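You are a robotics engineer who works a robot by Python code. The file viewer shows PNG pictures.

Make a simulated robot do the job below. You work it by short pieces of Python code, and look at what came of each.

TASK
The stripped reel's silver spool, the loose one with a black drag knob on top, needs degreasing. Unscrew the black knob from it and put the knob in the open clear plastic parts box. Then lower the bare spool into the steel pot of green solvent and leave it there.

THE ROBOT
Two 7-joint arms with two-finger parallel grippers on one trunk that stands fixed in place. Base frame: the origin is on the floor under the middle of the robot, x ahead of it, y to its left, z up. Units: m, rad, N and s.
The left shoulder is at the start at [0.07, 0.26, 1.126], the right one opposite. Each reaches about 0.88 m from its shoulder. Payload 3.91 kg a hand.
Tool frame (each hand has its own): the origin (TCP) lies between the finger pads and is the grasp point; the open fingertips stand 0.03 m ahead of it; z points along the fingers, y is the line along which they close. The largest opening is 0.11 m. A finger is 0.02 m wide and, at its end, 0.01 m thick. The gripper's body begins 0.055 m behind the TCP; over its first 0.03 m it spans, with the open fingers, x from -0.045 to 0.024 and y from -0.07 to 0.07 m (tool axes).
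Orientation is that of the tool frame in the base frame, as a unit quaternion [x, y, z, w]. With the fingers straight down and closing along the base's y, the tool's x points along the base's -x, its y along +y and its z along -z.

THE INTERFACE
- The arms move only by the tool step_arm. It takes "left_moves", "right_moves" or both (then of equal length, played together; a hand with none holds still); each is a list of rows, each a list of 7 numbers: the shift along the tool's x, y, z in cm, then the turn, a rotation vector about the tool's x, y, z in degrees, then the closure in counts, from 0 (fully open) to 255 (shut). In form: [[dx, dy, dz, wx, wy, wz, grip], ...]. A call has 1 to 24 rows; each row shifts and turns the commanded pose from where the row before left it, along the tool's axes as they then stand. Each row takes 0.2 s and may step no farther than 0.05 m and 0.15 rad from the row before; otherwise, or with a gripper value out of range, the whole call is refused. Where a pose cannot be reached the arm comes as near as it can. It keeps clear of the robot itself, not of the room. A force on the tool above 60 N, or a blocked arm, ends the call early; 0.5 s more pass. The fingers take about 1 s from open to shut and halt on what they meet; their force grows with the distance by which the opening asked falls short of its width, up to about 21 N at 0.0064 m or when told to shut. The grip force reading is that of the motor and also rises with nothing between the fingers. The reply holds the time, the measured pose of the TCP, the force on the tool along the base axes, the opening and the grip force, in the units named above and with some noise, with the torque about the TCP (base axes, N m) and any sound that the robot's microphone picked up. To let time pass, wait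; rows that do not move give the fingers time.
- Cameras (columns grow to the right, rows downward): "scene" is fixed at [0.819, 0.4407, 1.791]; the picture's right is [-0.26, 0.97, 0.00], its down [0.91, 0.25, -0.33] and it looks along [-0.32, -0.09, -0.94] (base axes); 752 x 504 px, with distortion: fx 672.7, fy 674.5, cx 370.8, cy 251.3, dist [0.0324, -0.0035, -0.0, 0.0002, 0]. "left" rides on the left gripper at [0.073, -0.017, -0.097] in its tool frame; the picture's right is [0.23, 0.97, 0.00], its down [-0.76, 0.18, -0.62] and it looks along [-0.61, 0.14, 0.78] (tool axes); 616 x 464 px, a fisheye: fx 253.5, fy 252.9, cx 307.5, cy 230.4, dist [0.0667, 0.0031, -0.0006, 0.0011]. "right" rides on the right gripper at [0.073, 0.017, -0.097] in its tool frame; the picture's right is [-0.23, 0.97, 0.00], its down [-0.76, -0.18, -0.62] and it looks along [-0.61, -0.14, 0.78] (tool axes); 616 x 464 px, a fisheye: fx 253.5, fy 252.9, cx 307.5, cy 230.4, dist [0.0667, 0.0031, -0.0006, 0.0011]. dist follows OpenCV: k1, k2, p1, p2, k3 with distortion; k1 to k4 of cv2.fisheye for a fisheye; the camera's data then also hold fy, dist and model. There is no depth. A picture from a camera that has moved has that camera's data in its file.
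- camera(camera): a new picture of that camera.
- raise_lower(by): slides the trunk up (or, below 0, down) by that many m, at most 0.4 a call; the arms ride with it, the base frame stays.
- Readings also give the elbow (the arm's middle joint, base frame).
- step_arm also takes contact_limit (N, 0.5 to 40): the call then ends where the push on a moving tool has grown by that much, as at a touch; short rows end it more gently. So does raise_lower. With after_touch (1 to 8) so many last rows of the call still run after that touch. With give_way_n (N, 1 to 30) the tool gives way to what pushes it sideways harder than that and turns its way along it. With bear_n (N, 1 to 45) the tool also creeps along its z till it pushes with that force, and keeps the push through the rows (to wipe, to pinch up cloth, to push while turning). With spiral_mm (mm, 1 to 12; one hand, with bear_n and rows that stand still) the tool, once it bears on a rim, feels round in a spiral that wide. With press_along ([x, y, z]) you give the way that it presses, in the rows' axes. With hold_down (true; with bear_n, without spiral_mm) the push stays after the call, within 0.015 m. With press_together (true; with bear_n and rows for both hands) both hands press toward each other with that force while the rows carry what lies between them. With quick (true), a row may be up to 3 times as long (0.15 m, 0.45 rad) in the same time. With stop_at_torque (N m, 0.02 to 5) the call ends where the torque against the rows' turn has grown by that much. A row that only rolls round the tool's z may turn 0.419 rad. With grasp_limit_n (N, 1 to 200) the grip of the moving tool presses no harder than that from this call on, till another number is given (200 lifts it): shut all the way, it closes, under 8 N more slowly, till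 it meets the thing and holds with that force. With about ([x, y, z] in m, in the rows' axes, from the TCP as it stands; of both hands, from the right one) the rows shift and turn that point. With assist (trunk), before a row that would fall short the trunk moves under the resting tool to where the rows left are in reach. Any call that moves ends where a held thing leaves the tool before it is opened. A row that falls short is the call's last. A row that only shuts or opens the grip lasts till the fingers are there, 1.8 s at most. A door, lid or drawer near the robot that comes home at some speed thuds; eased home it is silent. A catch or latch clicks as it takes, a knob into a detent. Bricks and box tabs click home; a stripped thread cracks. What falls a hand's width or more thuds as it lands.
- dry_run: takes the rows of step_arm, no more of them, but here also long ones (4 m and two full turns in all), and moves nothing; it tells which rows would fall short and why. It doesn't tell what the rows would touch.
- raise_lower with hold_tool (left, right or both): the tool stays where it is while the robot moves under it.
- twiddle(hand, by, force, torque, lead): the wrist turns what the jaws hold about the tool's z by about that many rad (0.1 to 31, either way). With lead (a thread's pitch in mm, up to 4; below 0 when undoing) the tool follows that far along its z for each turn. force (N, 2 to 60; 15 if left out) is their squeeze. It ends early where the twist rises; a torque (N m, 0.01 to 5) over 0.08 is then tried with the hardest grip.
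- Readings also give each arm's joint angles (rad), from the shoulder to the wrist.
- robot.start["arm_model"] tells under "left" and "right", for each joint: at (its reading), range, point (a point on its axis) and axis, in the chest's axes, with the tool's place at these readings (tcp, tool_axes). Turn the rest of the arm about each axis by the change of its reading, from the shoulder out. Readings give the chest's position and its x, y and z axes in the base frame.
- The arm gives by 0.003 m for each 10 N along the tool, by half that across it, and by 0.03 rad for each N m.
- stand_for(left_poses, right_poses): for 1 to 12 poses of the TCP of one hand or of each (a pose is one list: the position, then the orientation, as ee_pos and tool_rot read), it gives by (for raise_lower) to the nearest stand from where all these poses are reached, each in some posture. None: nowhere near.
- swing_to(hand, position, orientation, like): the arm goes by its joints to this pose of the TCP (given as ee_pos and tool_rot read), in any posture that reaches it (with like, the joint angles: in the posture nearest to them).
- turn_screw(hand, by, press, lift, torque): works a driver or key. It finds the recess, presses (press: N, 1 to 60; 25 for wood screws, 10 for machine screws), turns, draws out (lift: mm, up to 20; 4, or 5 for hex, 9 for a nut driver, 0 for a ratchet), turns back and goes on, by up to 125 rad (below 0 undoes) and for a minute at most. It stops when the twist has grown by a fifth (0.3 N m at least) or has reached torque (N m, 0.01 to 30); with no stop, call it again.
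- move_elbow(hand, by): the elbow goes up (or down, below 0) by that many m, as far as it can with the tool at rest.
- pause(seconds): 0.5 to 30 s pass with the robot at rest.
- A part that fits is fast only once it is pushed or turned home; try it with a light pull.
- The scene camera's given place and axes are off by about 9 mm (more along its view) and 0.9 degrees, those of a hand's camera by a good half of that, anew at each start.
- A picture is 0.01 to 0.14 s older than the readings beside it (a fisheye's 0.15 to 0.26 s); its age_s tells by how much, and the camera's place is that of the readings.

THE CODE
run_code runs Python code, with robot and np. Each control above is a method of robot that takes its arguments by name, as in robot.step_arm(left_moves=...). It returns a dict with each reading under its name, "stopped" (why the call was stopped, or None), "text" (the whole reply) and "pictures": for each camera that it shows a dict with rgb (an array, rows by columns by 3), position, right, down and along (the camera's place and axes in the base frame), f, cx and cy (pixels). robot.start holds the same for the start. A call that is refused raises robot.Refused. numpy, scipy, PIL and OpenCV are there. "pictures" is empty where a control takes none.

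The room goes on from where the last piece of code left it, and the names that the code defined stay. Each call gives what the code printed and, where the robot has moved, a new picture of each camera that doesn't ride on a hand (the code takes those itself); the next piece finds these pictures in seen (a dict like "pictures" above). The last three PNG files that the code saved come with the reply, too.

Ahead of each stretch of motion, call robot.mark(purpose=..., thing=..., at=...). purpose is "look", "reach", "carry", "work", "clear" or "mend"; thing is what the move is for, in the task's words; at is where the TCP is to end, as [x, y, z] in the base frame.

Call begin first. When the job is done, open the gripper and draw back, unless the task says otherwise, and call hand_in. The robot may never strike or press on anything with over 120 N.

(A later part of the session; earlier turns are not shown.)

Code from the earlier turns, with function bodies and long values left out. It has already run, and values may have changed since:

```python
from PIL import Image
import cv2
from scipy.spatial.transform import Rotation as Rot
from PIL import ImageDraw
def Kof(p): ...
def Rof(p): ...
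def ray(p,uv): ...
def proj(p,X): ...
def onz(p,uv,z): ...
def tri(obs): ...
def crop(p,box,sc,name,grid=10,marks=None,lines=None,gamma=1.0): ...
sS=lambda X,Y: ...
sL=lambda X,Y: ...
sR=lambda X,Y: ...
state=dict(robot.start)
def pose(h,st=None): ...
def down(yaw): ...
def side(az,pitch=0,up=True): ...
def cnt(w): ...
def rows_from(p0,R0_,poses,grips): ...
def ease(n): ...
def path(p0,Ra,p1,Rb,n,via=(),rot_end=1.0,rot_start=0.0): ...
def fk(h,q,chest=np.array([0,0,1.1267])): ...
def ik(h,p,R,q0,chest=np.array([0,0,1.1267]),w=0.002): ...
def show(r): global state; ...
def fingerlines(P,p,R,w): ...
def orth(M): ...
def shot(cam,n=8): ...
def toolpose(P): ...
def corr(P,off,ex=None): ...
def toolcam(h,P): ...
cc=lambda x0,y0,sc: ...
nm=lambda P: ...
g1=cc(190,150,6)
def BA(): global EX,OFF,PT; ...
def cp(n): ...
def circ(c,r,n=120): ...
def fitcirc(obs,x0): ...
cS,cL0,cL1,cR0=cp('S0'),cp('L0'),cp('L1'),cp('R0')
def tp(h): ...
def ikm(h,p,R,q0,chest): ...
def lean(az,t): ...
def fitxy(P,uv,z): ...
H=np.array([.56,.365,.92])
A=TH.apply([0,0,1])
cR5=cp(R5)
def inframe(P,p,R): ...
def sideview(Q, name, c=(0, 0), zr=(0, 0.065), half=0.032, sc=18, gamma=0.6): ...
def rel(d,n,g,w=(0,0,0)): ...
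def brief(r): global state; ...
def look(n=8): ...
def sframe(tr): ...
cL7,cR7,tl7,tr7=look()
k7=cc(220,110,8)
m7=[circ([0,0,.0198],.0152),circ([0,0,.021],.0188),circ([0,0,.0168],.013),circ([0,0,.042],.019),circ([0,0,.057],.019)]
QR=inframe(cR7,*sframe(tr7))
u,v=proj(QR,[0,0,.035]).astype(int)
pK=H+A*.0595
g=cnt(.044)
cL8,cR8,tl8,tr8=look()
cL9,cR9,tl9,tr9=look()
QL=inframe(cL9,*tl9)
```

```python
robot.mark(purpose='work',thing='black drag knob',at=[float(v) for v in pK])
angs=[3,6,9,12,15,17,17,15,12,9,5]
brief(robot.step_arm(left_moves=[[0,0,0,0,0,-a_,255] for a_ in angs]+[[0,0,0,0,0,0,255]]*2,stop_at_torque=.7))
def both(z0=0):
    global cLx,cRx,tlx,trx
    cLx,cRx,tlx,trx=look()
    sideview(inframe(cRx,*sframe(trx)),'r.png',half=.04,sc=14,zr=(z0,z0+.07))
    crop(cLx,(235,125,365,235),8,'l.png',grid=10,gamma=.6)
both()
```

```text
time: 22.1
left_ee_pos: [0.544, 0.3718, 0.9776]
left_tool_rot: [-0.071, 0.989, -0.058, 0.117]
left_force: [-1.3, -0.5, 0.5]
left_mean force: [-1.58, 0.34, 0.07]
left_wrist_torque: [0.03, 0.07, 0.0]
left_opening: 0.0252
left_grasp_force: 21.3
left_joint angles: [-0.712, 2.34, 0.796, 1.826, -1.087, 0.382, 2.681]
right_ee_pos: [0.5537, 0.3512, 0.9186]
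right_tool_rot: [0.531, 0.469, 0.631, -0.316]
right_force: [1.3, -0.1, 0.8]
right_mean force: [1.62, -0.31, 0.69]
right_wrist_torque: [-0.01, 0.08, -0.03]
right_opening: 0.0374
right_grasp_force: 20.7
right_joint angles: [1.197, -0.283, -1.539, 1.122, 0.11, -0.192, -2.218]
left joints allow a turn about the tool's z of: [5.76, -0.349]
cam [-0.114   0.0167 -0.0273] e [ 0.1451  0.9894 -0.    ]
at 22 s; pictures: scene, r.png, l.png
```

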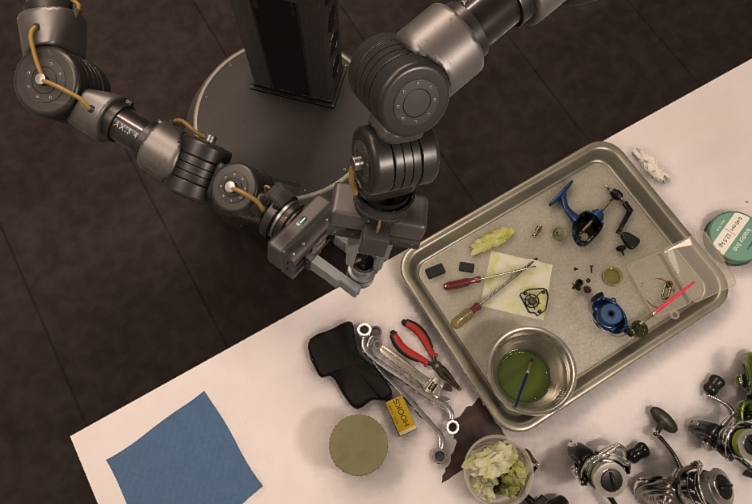

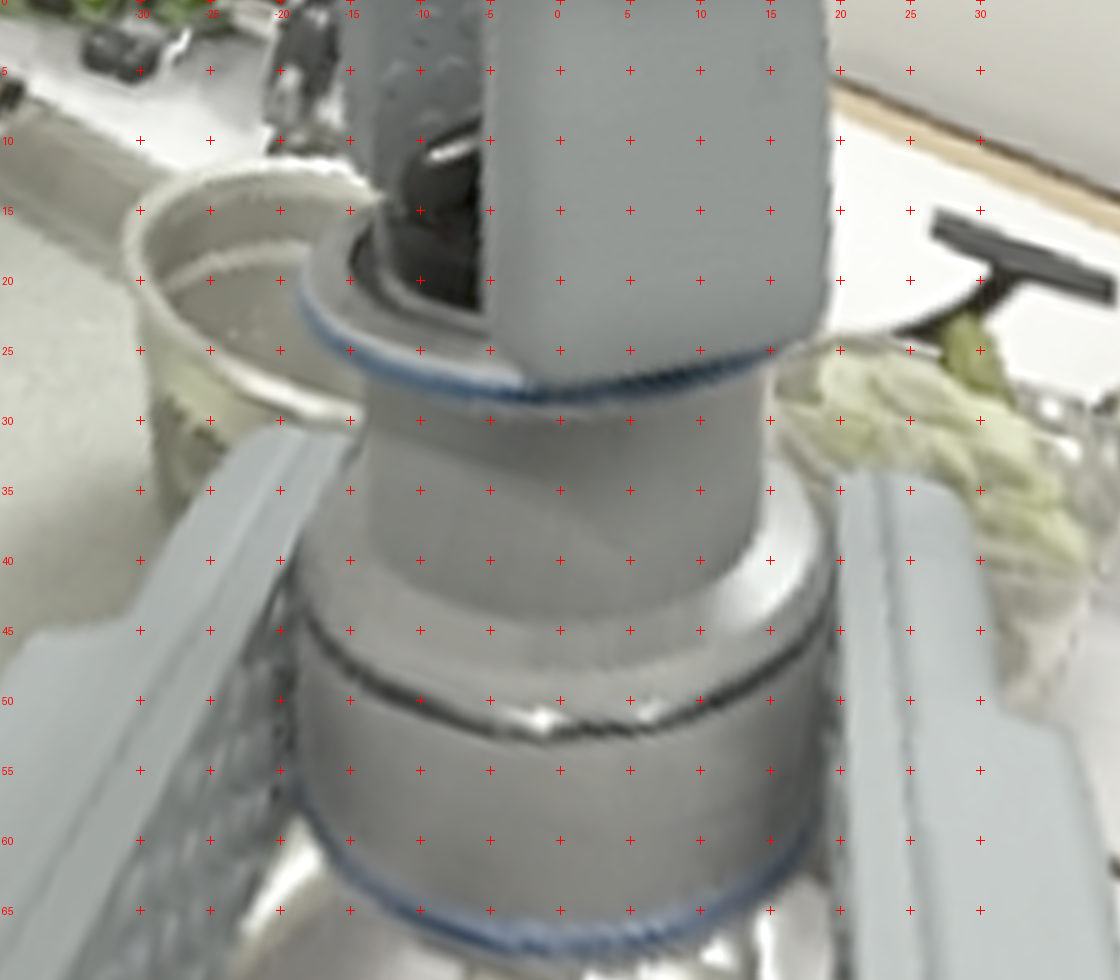

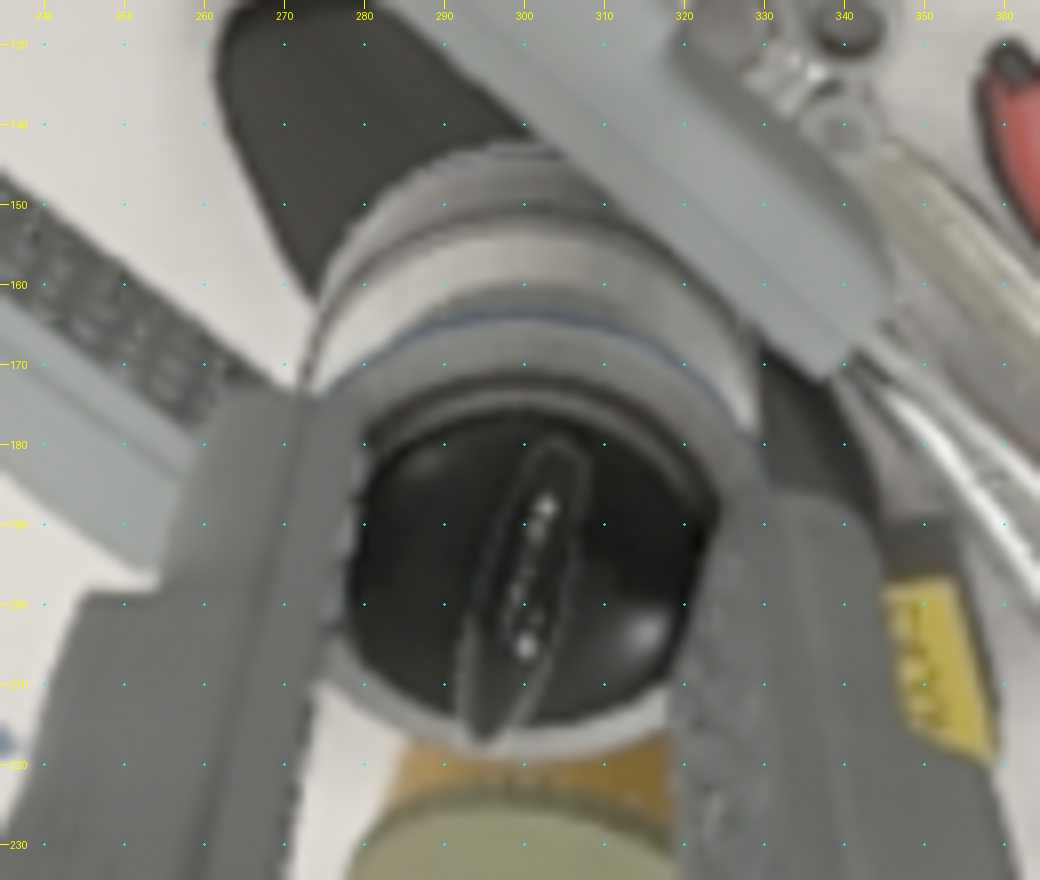

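```python
r=robot.twiddle(hand='left',by=-12.6,force=20,lead=-0.4); brief(r)
both(-.01)
```

```text
time: 61.5
left_ee_pos: [0.5411, 0.3734, 0.9859]
left_tool_rot: [0.63, 0.765, 0.04, 0.128]
left_force: [0.1, 0.6, -0.4]
left_wrist_torque: [0.01, 0.03, -0.02]
left_opening: 0.0252
left_grasp_force: 20.5
left_joint angles: [-0.604, 2.403, 0.614, 1.845, -0.941, 0.433, 1.201]
right_ee_pos: [0.5512, 0.3529, 0.9214]
right_tool_rot: [0.528, 0.471, 0.631, -0.317]
right_force: [0.0, 0.1, 0.2]
right_wrist_torque: [-0.03, -0.02, -0.01]
right_opening: 0.0374
right_grasp_force: 21.1
right_joint angles: [1.203, -0.284, -1.538, 1.127, 0.108, -0.195, -2.218]
fingers rolled: -12.601
strokes: 5
stopped: it has come off its thread and is still held
cam [-0.114   0.0167 -0.0273] e [ 0.1451  0.9894 -0.    ]
at 62 s; pictures: scene, r.png, l.png
```

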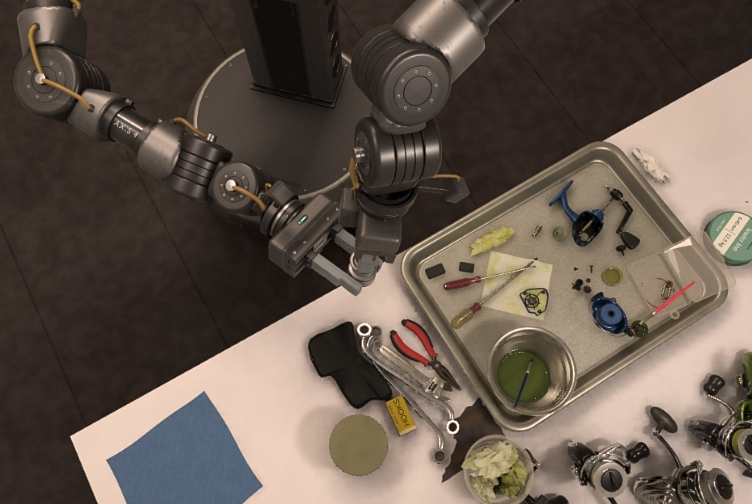

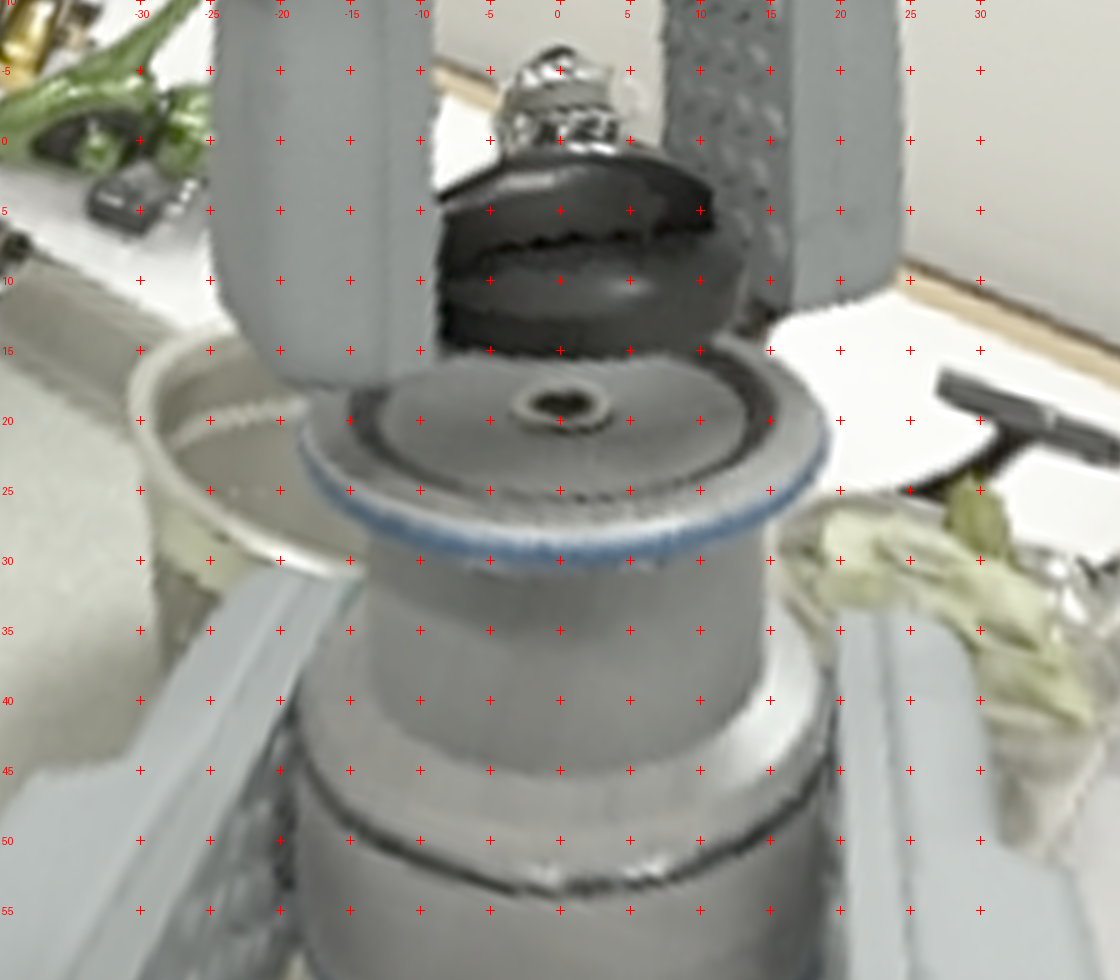

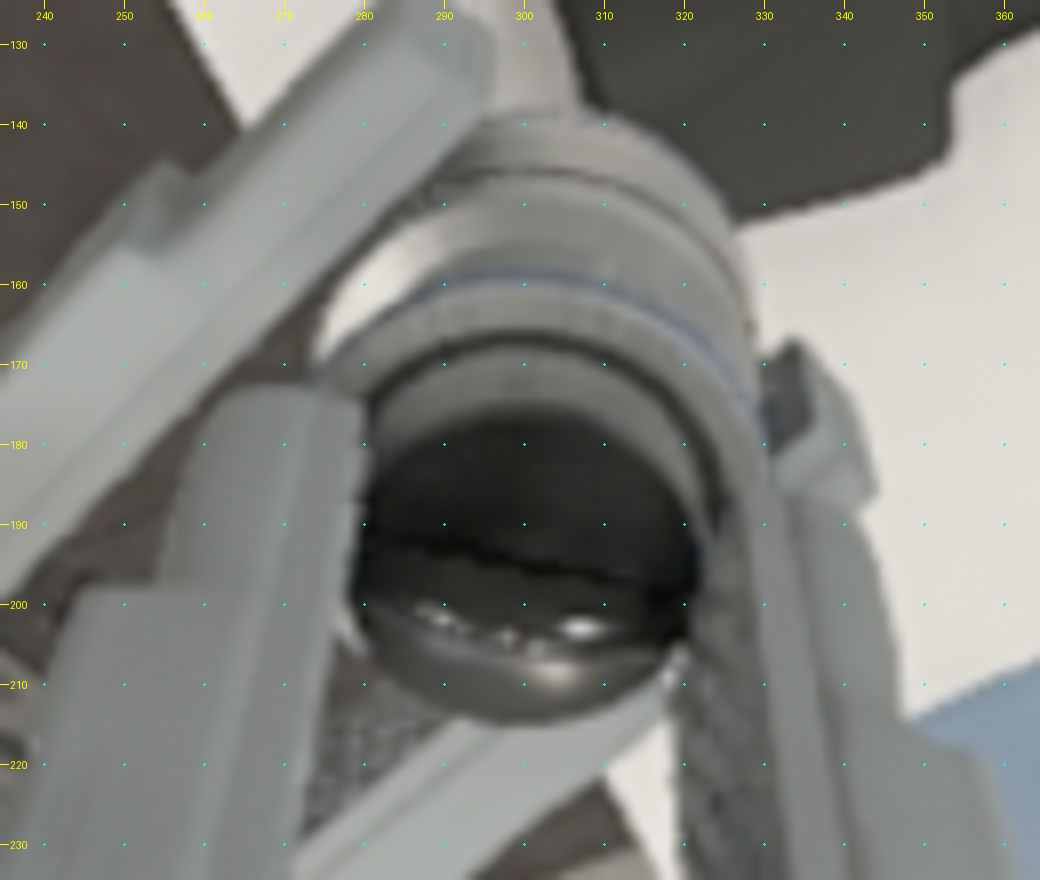

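```python
S2=shot('scene',16); cS2=cp(S2)
def ortho(P,c,half,z,sc,gamma=1,marks=(),lines=(),stretch=False):
    a_=np.arange(-half,half,.001/sc)
    X=np.stack(np.broadcast_arrays(c[0]+a_[:,None],c[1]+a_[None,:],z),-1)
    uv=proj(P,X.reshape(-1,3)).reshape(len(a_),len(a_),2).astype(np.float32)
    im=cv2.remap((255*(P['rgb']/255.)**gamma).astype(np.uint8),uv[...,0],uv[...,1],cv2.INTER_CUBIC)
    if stretch:
        m=np.median(im.reshape(-1,3),0); im=np.clip((im-m)*2.5+128,0,255).astype(np.uint8)
    im=Image.fromarray(im); D=ImageDraw.Draw(im)
    f_=lambda x,y:((y-c[1]+half)*1000*sc,(x-c[0]+half)*1000*sc)
    for x in np.arange(np.ceil((c[0]-half)*100),(c[0]+half)*100)/100:
        D.text((2,f_(x,0)[1]-5),'%.2f'%x,fill=(255,255,0))
        for y in np.arange(np.ceil((c[1]-half)*100),(c[1]+half)*100)/100:
            U,V=f_(x,y); D.ellipse([U-1,V-1,U+1,V+1],fill=(0,255,255)); D.text((U-10,2),'%.2f'%y,fill=(255,255,0))
    for ln in lines: D.line([f_(q[0],q[1]) for q in ln],fill=(255,0,255))
    return im
ortho(cS2,(.41,.81),.08,.768,6,stretch=True).save('a.png')
ortho(cL0,(.41,.81),.08,.768,6,stretch=True).save('l.png')
ortho(cL1,(.41,.81),.08,.768,6,stretch=True).save('r.png')
```

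```text
at 62 s; pictures: a.png, l.png, r.png
```

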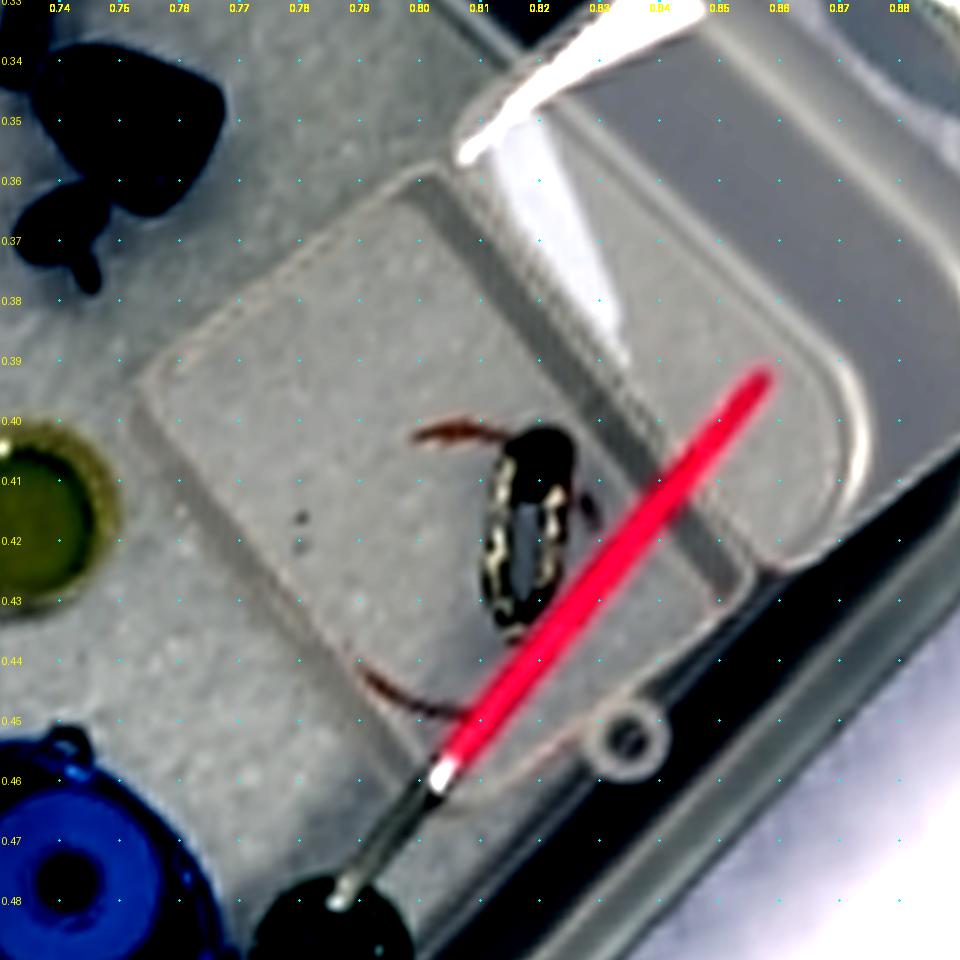

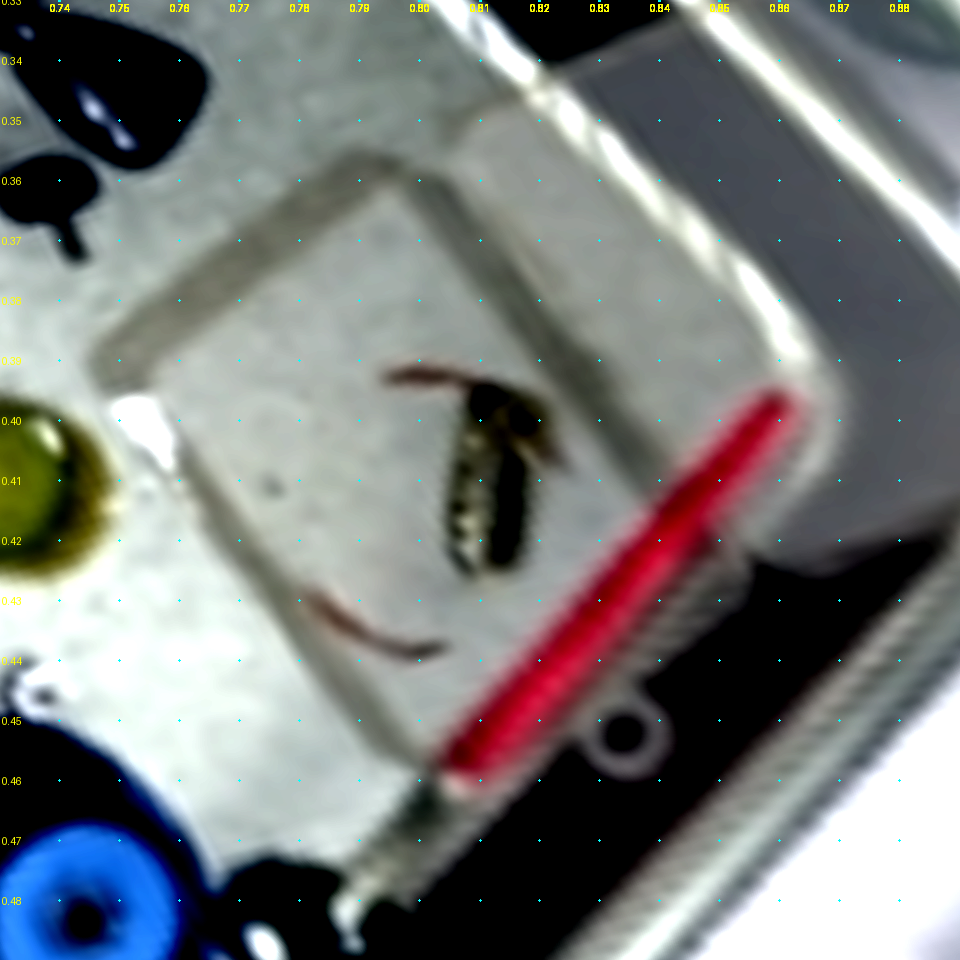

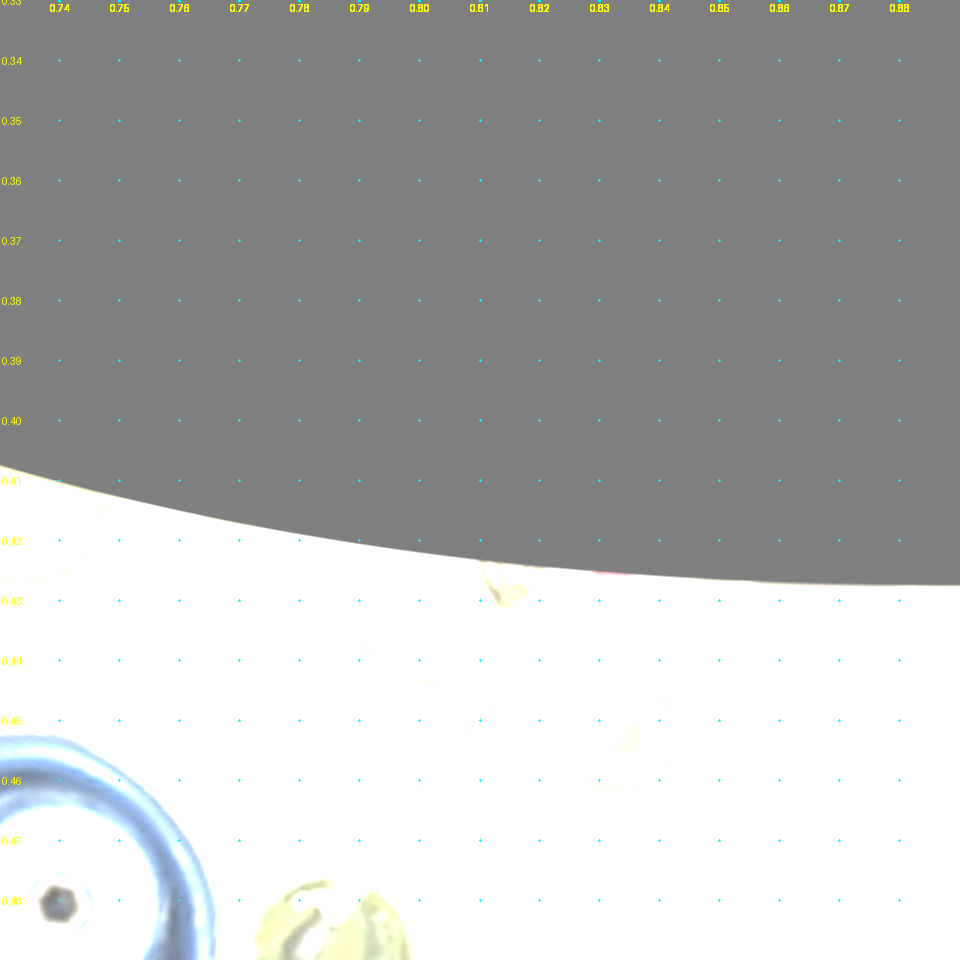

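```python
pl=(np.array(state['left_ee_pos'])+tlx[0])/2; Rl=tlx[1]
B=np.array([.390,.790,.7845]); RB=down(-143.6)
ps=path(pl,Rl,B+[0,0,.04],RB,20,via=[pl+A*.09,[.42,.74,1.0],B+[0,0,.17]],rot_start=.06,rot_end=.88)
rl=rows_from(pl,Rl,ps,[255]*20)
print(np.array([p for p,_ in ps])[:4],np.array(rl)[:3],np.linalg.norm(np.array(rl)[:,:3],axis=1).round(1))
d=robot.dry_run(left_moves=rl+[[0,0,4,0,0,0,255]])['text']; print(d)
```

```text
[[0.5362 0.3789 0.9999]
 [0.5291 0.3933 1.011 ]
 [0.5208 0.4136 1.0182]
 [0.5119 0.4377 1.0221]] [[  0.4366  -0.0356  -1.5127   0.       0.      -0.     255.    ]
 [  1.3715  -0.1361  -1.3917   0.0791   0.0006   0.3138 255.    ]
 [  2.0158  -0.2258  -1.0873   0.8186   0.0064   3.2454 255.    ]] [1.6 2.  2.3 2.6 2.8 3.1 3.2 3.4 3.4 3.5 3.5 3.4 3.4 3.2 3.1 2.8 2.6 2.3 2.  1.6]
every row is in reach
at 62 s; pictures: scene
```

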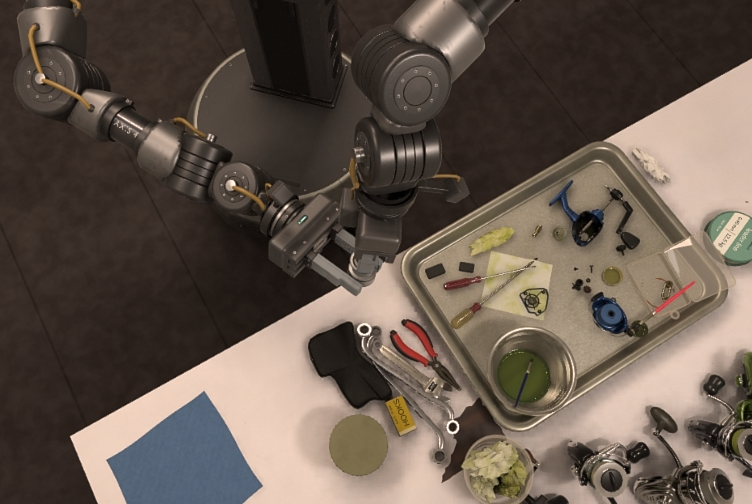

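```python
robot.mark(purpose='carry',thing='black drag knob, into the clear plastic parts box',at=[float(v) for v in B])
p1=pl+A*.007
ps=[(p1,Rl)]+path(p1,Rl,B+[0,0,.047],RB,20,via=[pl+A*.09,[.42,.74,1.0],B+[0,0,.17]],rot_start=.04,rot_end=.9)+[(B+[0,0,.04],RB)]
brief(robot.step_arm(left_moves=rows_from(pl,Rl,ps,[255]*22)))
cLb,cRb,tlb,trb=look(12)
crop(cLb,(150,50,470,300),4,'l.png',grid=20)
sideview(inframe(cRb,*sframe(trb)),'r.png',half=.04,sc=10,zr=(0,.07))
def foot(p,R,w):
    ls=[circ(p,.013)]
    for s in(-1,1): ls.append(p+R.apply([[.01,s*w/2,0],[.01,s*(w/2+.0105),0],[-.01,s*(w/2+.0105),0],[-.01,s*w/2,0],[.01,s*w/2,0]]))
    return ls
print(tlb[0],(tlb[1]*RB.inv()).as_rotvec())
i1=ortho(cLb,(.40,.80),.06,.767,6,lines=foot(tlb[0],tlb[1],.03),stretch=True); i2=ortho(cLb,(.40,.80),.06,.7535,6,lines=foot(tlb[0],tlb[1],.03),stretch=True)
Image.fromarray(np.hstack([i1,i2])).save('a.png')
```

```text
time: 66.5
left_ee_pos: [0.3918, 0.7889, 0.8238]
left_tool_rot: [0.95, 0.312, 0.0, -0.001]
left_force: [-0.8, -0.6, 0.1]
left_wrist_torque: [0.0, 0.0, -0.02]
left_opening: 0.0252
left_grasp_force: 21.5
left_joint angles: [-0.829, 2.128, -0.225, 1.03, -0.63, 0.833, -0.836]
right_ee_pos: [0.5512, 0.3529, 0.9214]
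right_tool_rot: [0.528, 0.471, 0.631, -0.317]
right_force: [-0.3, 1.0, -0.3]
right_wrist_torque: [0.02, 0.01, -0.01]
right_opening: 0.0374
right_grasp_force: 20.8
right_joint angles: [1.203, -0.286, -1.538, 1.126, 0.108, -0.195, -2.218]
left joints allow a turn about the tool's z of: [3.316, -4.363]
cam [-0.114   0.0167 -0.0273] e [ 0.1451  0.9894 -0.    ]
[0.391  0.789  0.8242] [ 0.0032 -0.0013  0.0008]
at 66 s; pictures: scene, l.png, r.png, a.png
```

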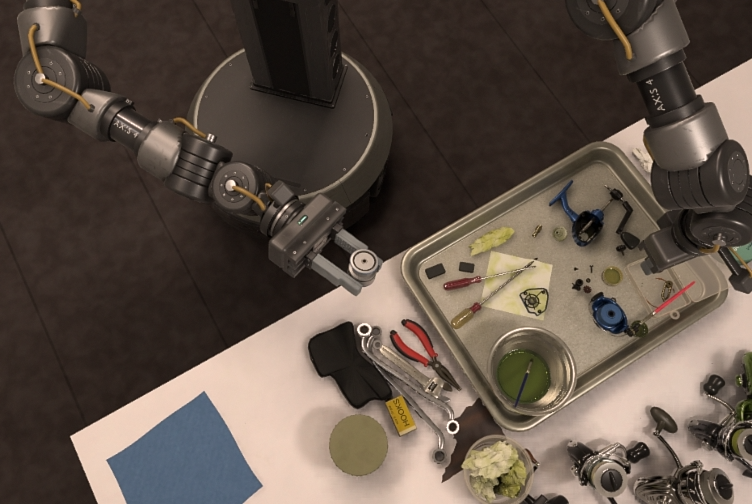

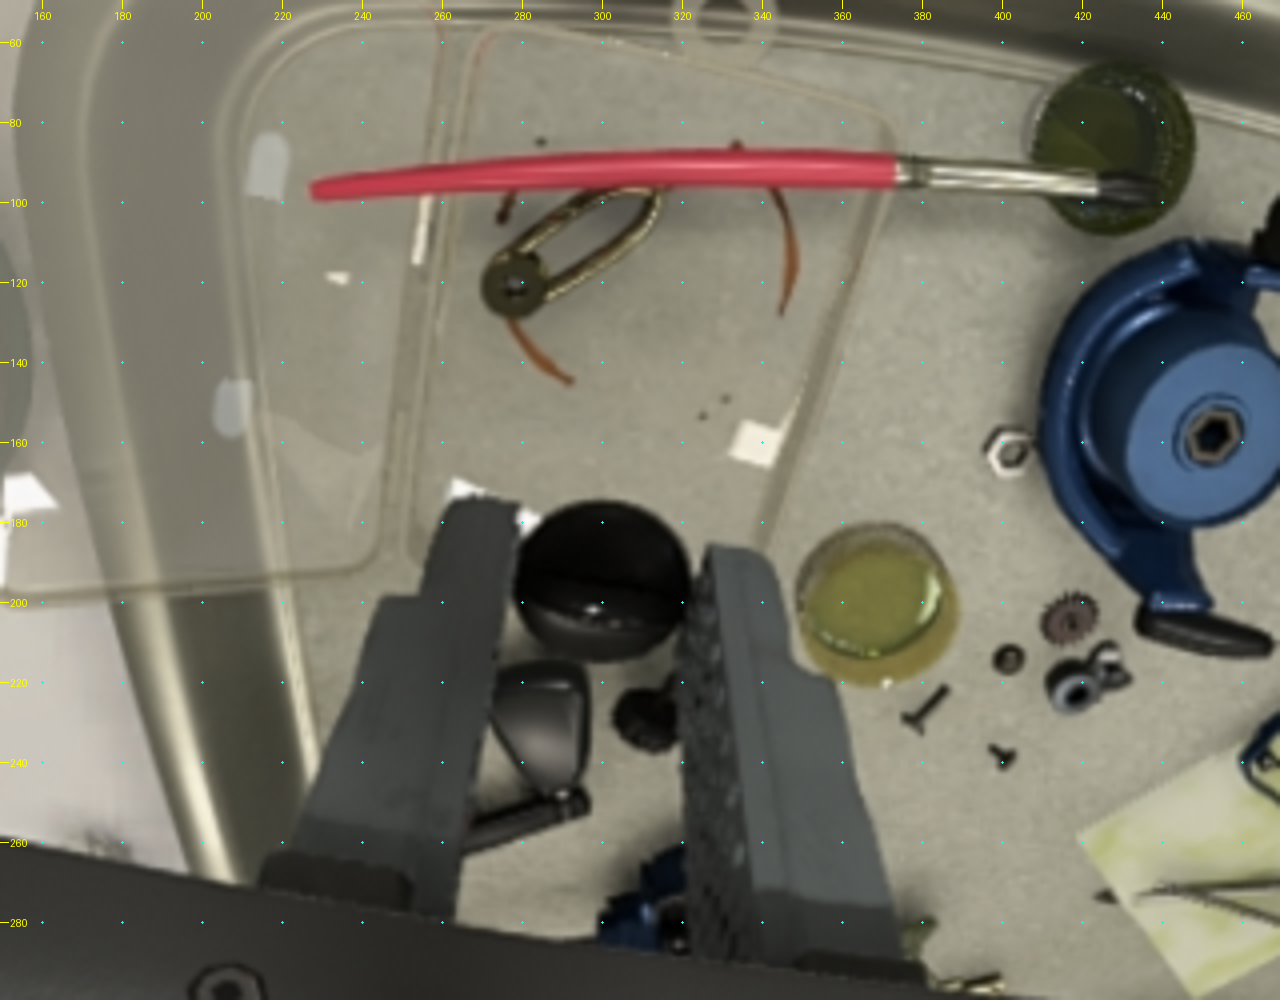

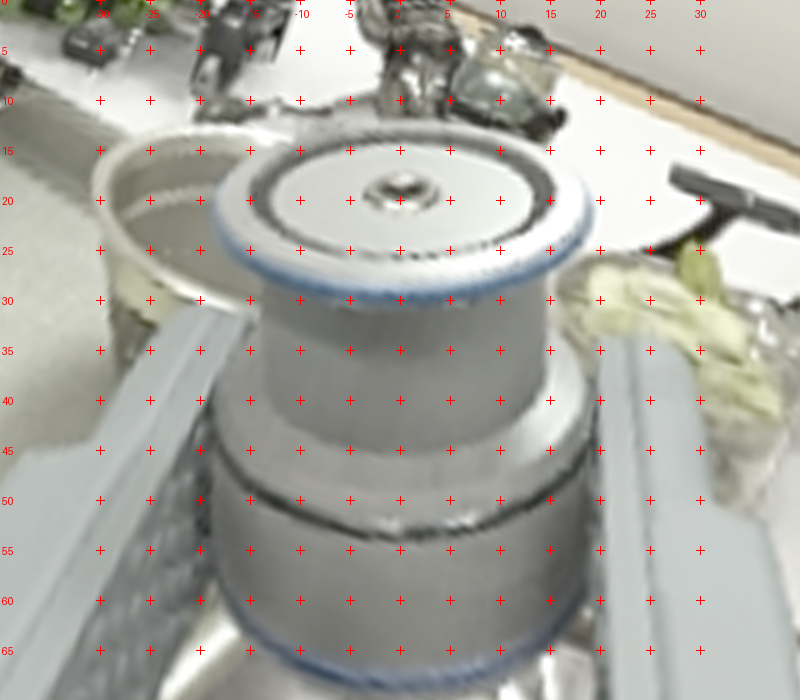

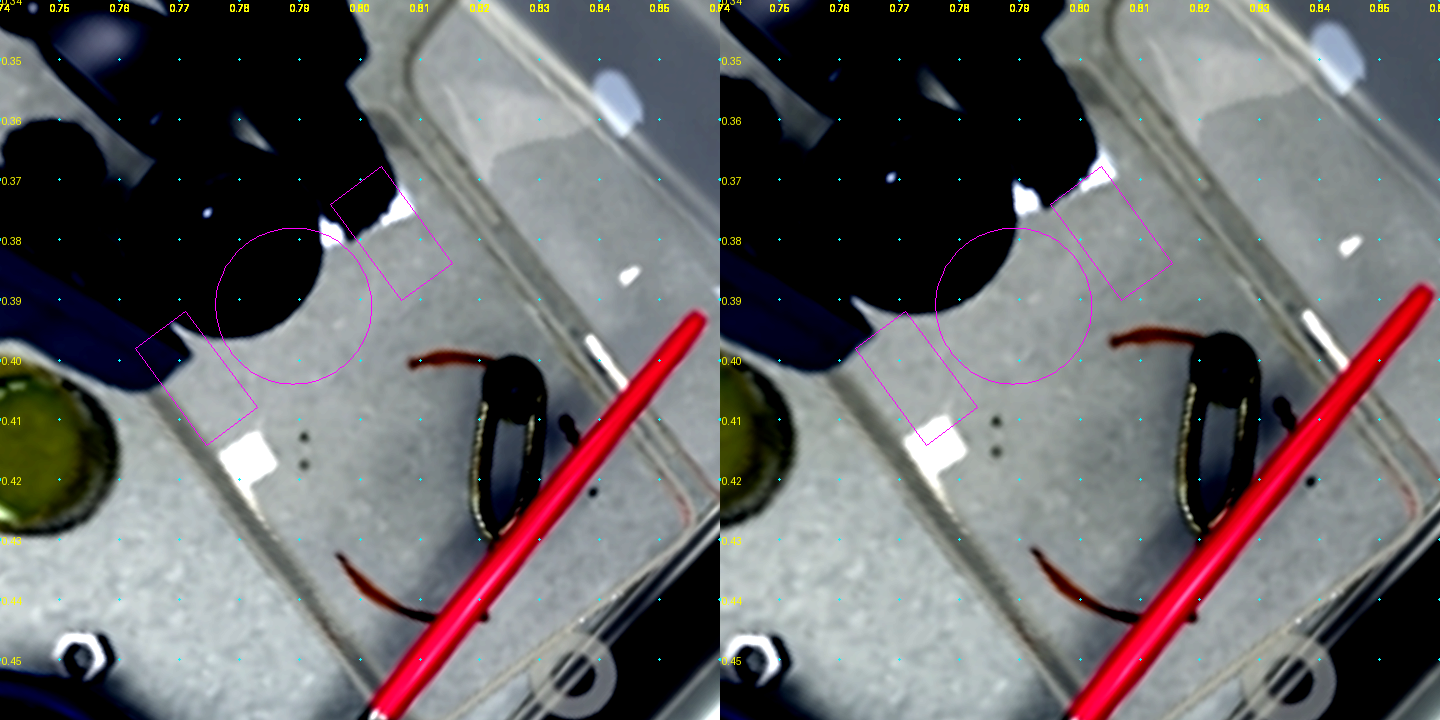

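```python
d=tlb[1].inv().apply([-.0006+.0008,.0008+.0006,-.035])
rows=rel(d,5,255)+[[0,0,.2,0,0,0,255]]+[[0,0,.1,0,0,0,255]]*4
r=robot.step_arm(left_moves=rows+[[0,0,0,0,0,0,255]]*2,contact_limit=2.5); brief(r)
Lc=shot('left',8); cLc=cp(Lc); print(toolpose(Lc)[0])
crop(cLc,(190,90,420,290),5,'l.png',grid=20,gamma=.7)
```

```text
time: 69.5
left_ee_pos: [0.3914, 0.7902, 0.7852]
left_tool_rot: [0.95, 0.312, 0.0, -0.001]
left_force: [0.2, -0.1, 1.2]
left_mean force: [-0.31, -0.09, 1.07]
left_wrist_torque: [-0.02, -0.01, 0.03]
left_opening: 0.0252
left_grasp_force: 20.2
left_joint angles: [-0.953, 2.094, -0.154, 1.002, -0.562, 0.801, -0.799]
right_ee_pos: [0.5511, 0.3529, 0.9215]
right_tool_rot: [0.529, 0.47, 0.632, -0.316]
right_force: [-0.4, 0.4, -0.2]
right_mean force: [-0.14, -0.2, -0.4]
right_wrist_torque: [-0.03, 0.01, 0.01]
right_opening: 0.0374
right_grasp_force: 20.9
right_joint angles: [1.203, -0.284, -1.538, 1.126, 0.108, -0.195, -2.218]
left joints allow a turn about the tool's z of: [3.142, -4.189]
[0.3916 0.7913 0.7839]
at 70 s; pictures: scene, l.png
```

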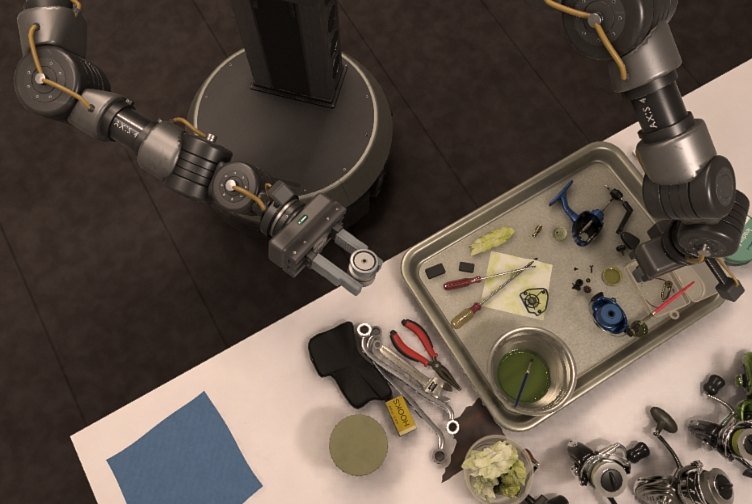

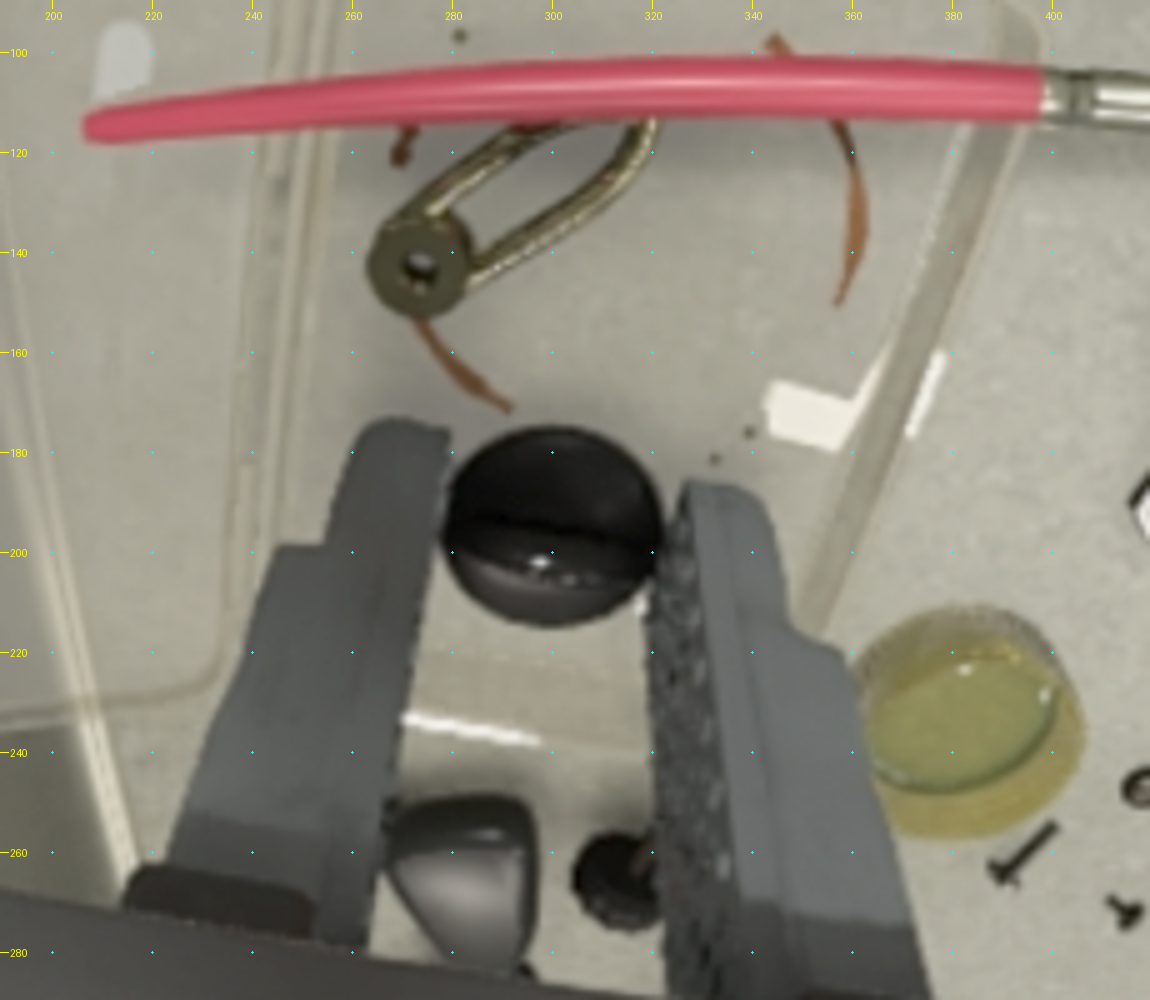

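```python
PC=np.array([.604,.631])
Q=inframe(cR5,np.r_[PC,.83],Rot.from_quat([1,0,0,0]))
def sideview2(Q,half,zr,sc):
    d=np.r_[-Q['position'][:2],0]; d/=np.linalg.norm(d); e=np.cross([0,0,1.],d)
    a_=np.arange(-half,half,.001/sc); z=np.arange(zr[0],zr[1],.001/sc)
    X=a_[None,:,None]*e+z[:,None,None]*np.array([0,0,1.])
    uv=proj(Q,X.reshape(-1,3)).reshape(len(z),len(a_),2).astype(np.float32)
    im=Image.fromarray(cv2.remap(Q['rgb'],uv[...,0],uv[...,1],cv2.INTER_CUBIC)); D=ImageDraw.Draw(im)
    for zz in range(-10,110,10):
        Y=(zz-zr[0]*1000)*sc; D.text((2,Y-5),str(830-zz),fill=(255,0,0))
        for aa in range(-70,71,10):
            X_=(aa+half*1000)*sc; D.ellipse([X_-1,Y-1,X_+1,Y+1],fill=(255,0,0)); D.text((X_-5,2),str(aa),fill=(255,0,0))
    return im
sideview2(Q,.08,(-.02,.11),7).save('r.png')
ortho(cS2,PC,.07,.7604,7,gamma=.7,lines=[circ([*PC,0],.04)]).save('a.png')
print('ferrule/handle',tri([(cS,sS(510,973)),(cL1,g1(521,502)),(cL0,sL(467,917))]))
print('tip',PT['bluetip'],'entry',onz(cS,sS(526,920),.7604))
crop(cR0,(545,105,616,180),12,'l.png',lines=[proj(cR0,circ([*PC,z],r)) for z,r in[(.752,.036),(.815,.0633)]])
```

```text
ferrule/handle (array([0.6025, 0.6323, 0.7791]), [array([ 0. , -0.2]), array([ 0.2, -0.9]), array([-0.3,  0.5])])
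tip [0.6616 0.6174 0.8201] entry [0.5776 0.6378 0.7604]
at 70 s; pictures: r.png, a.png, l.png
```

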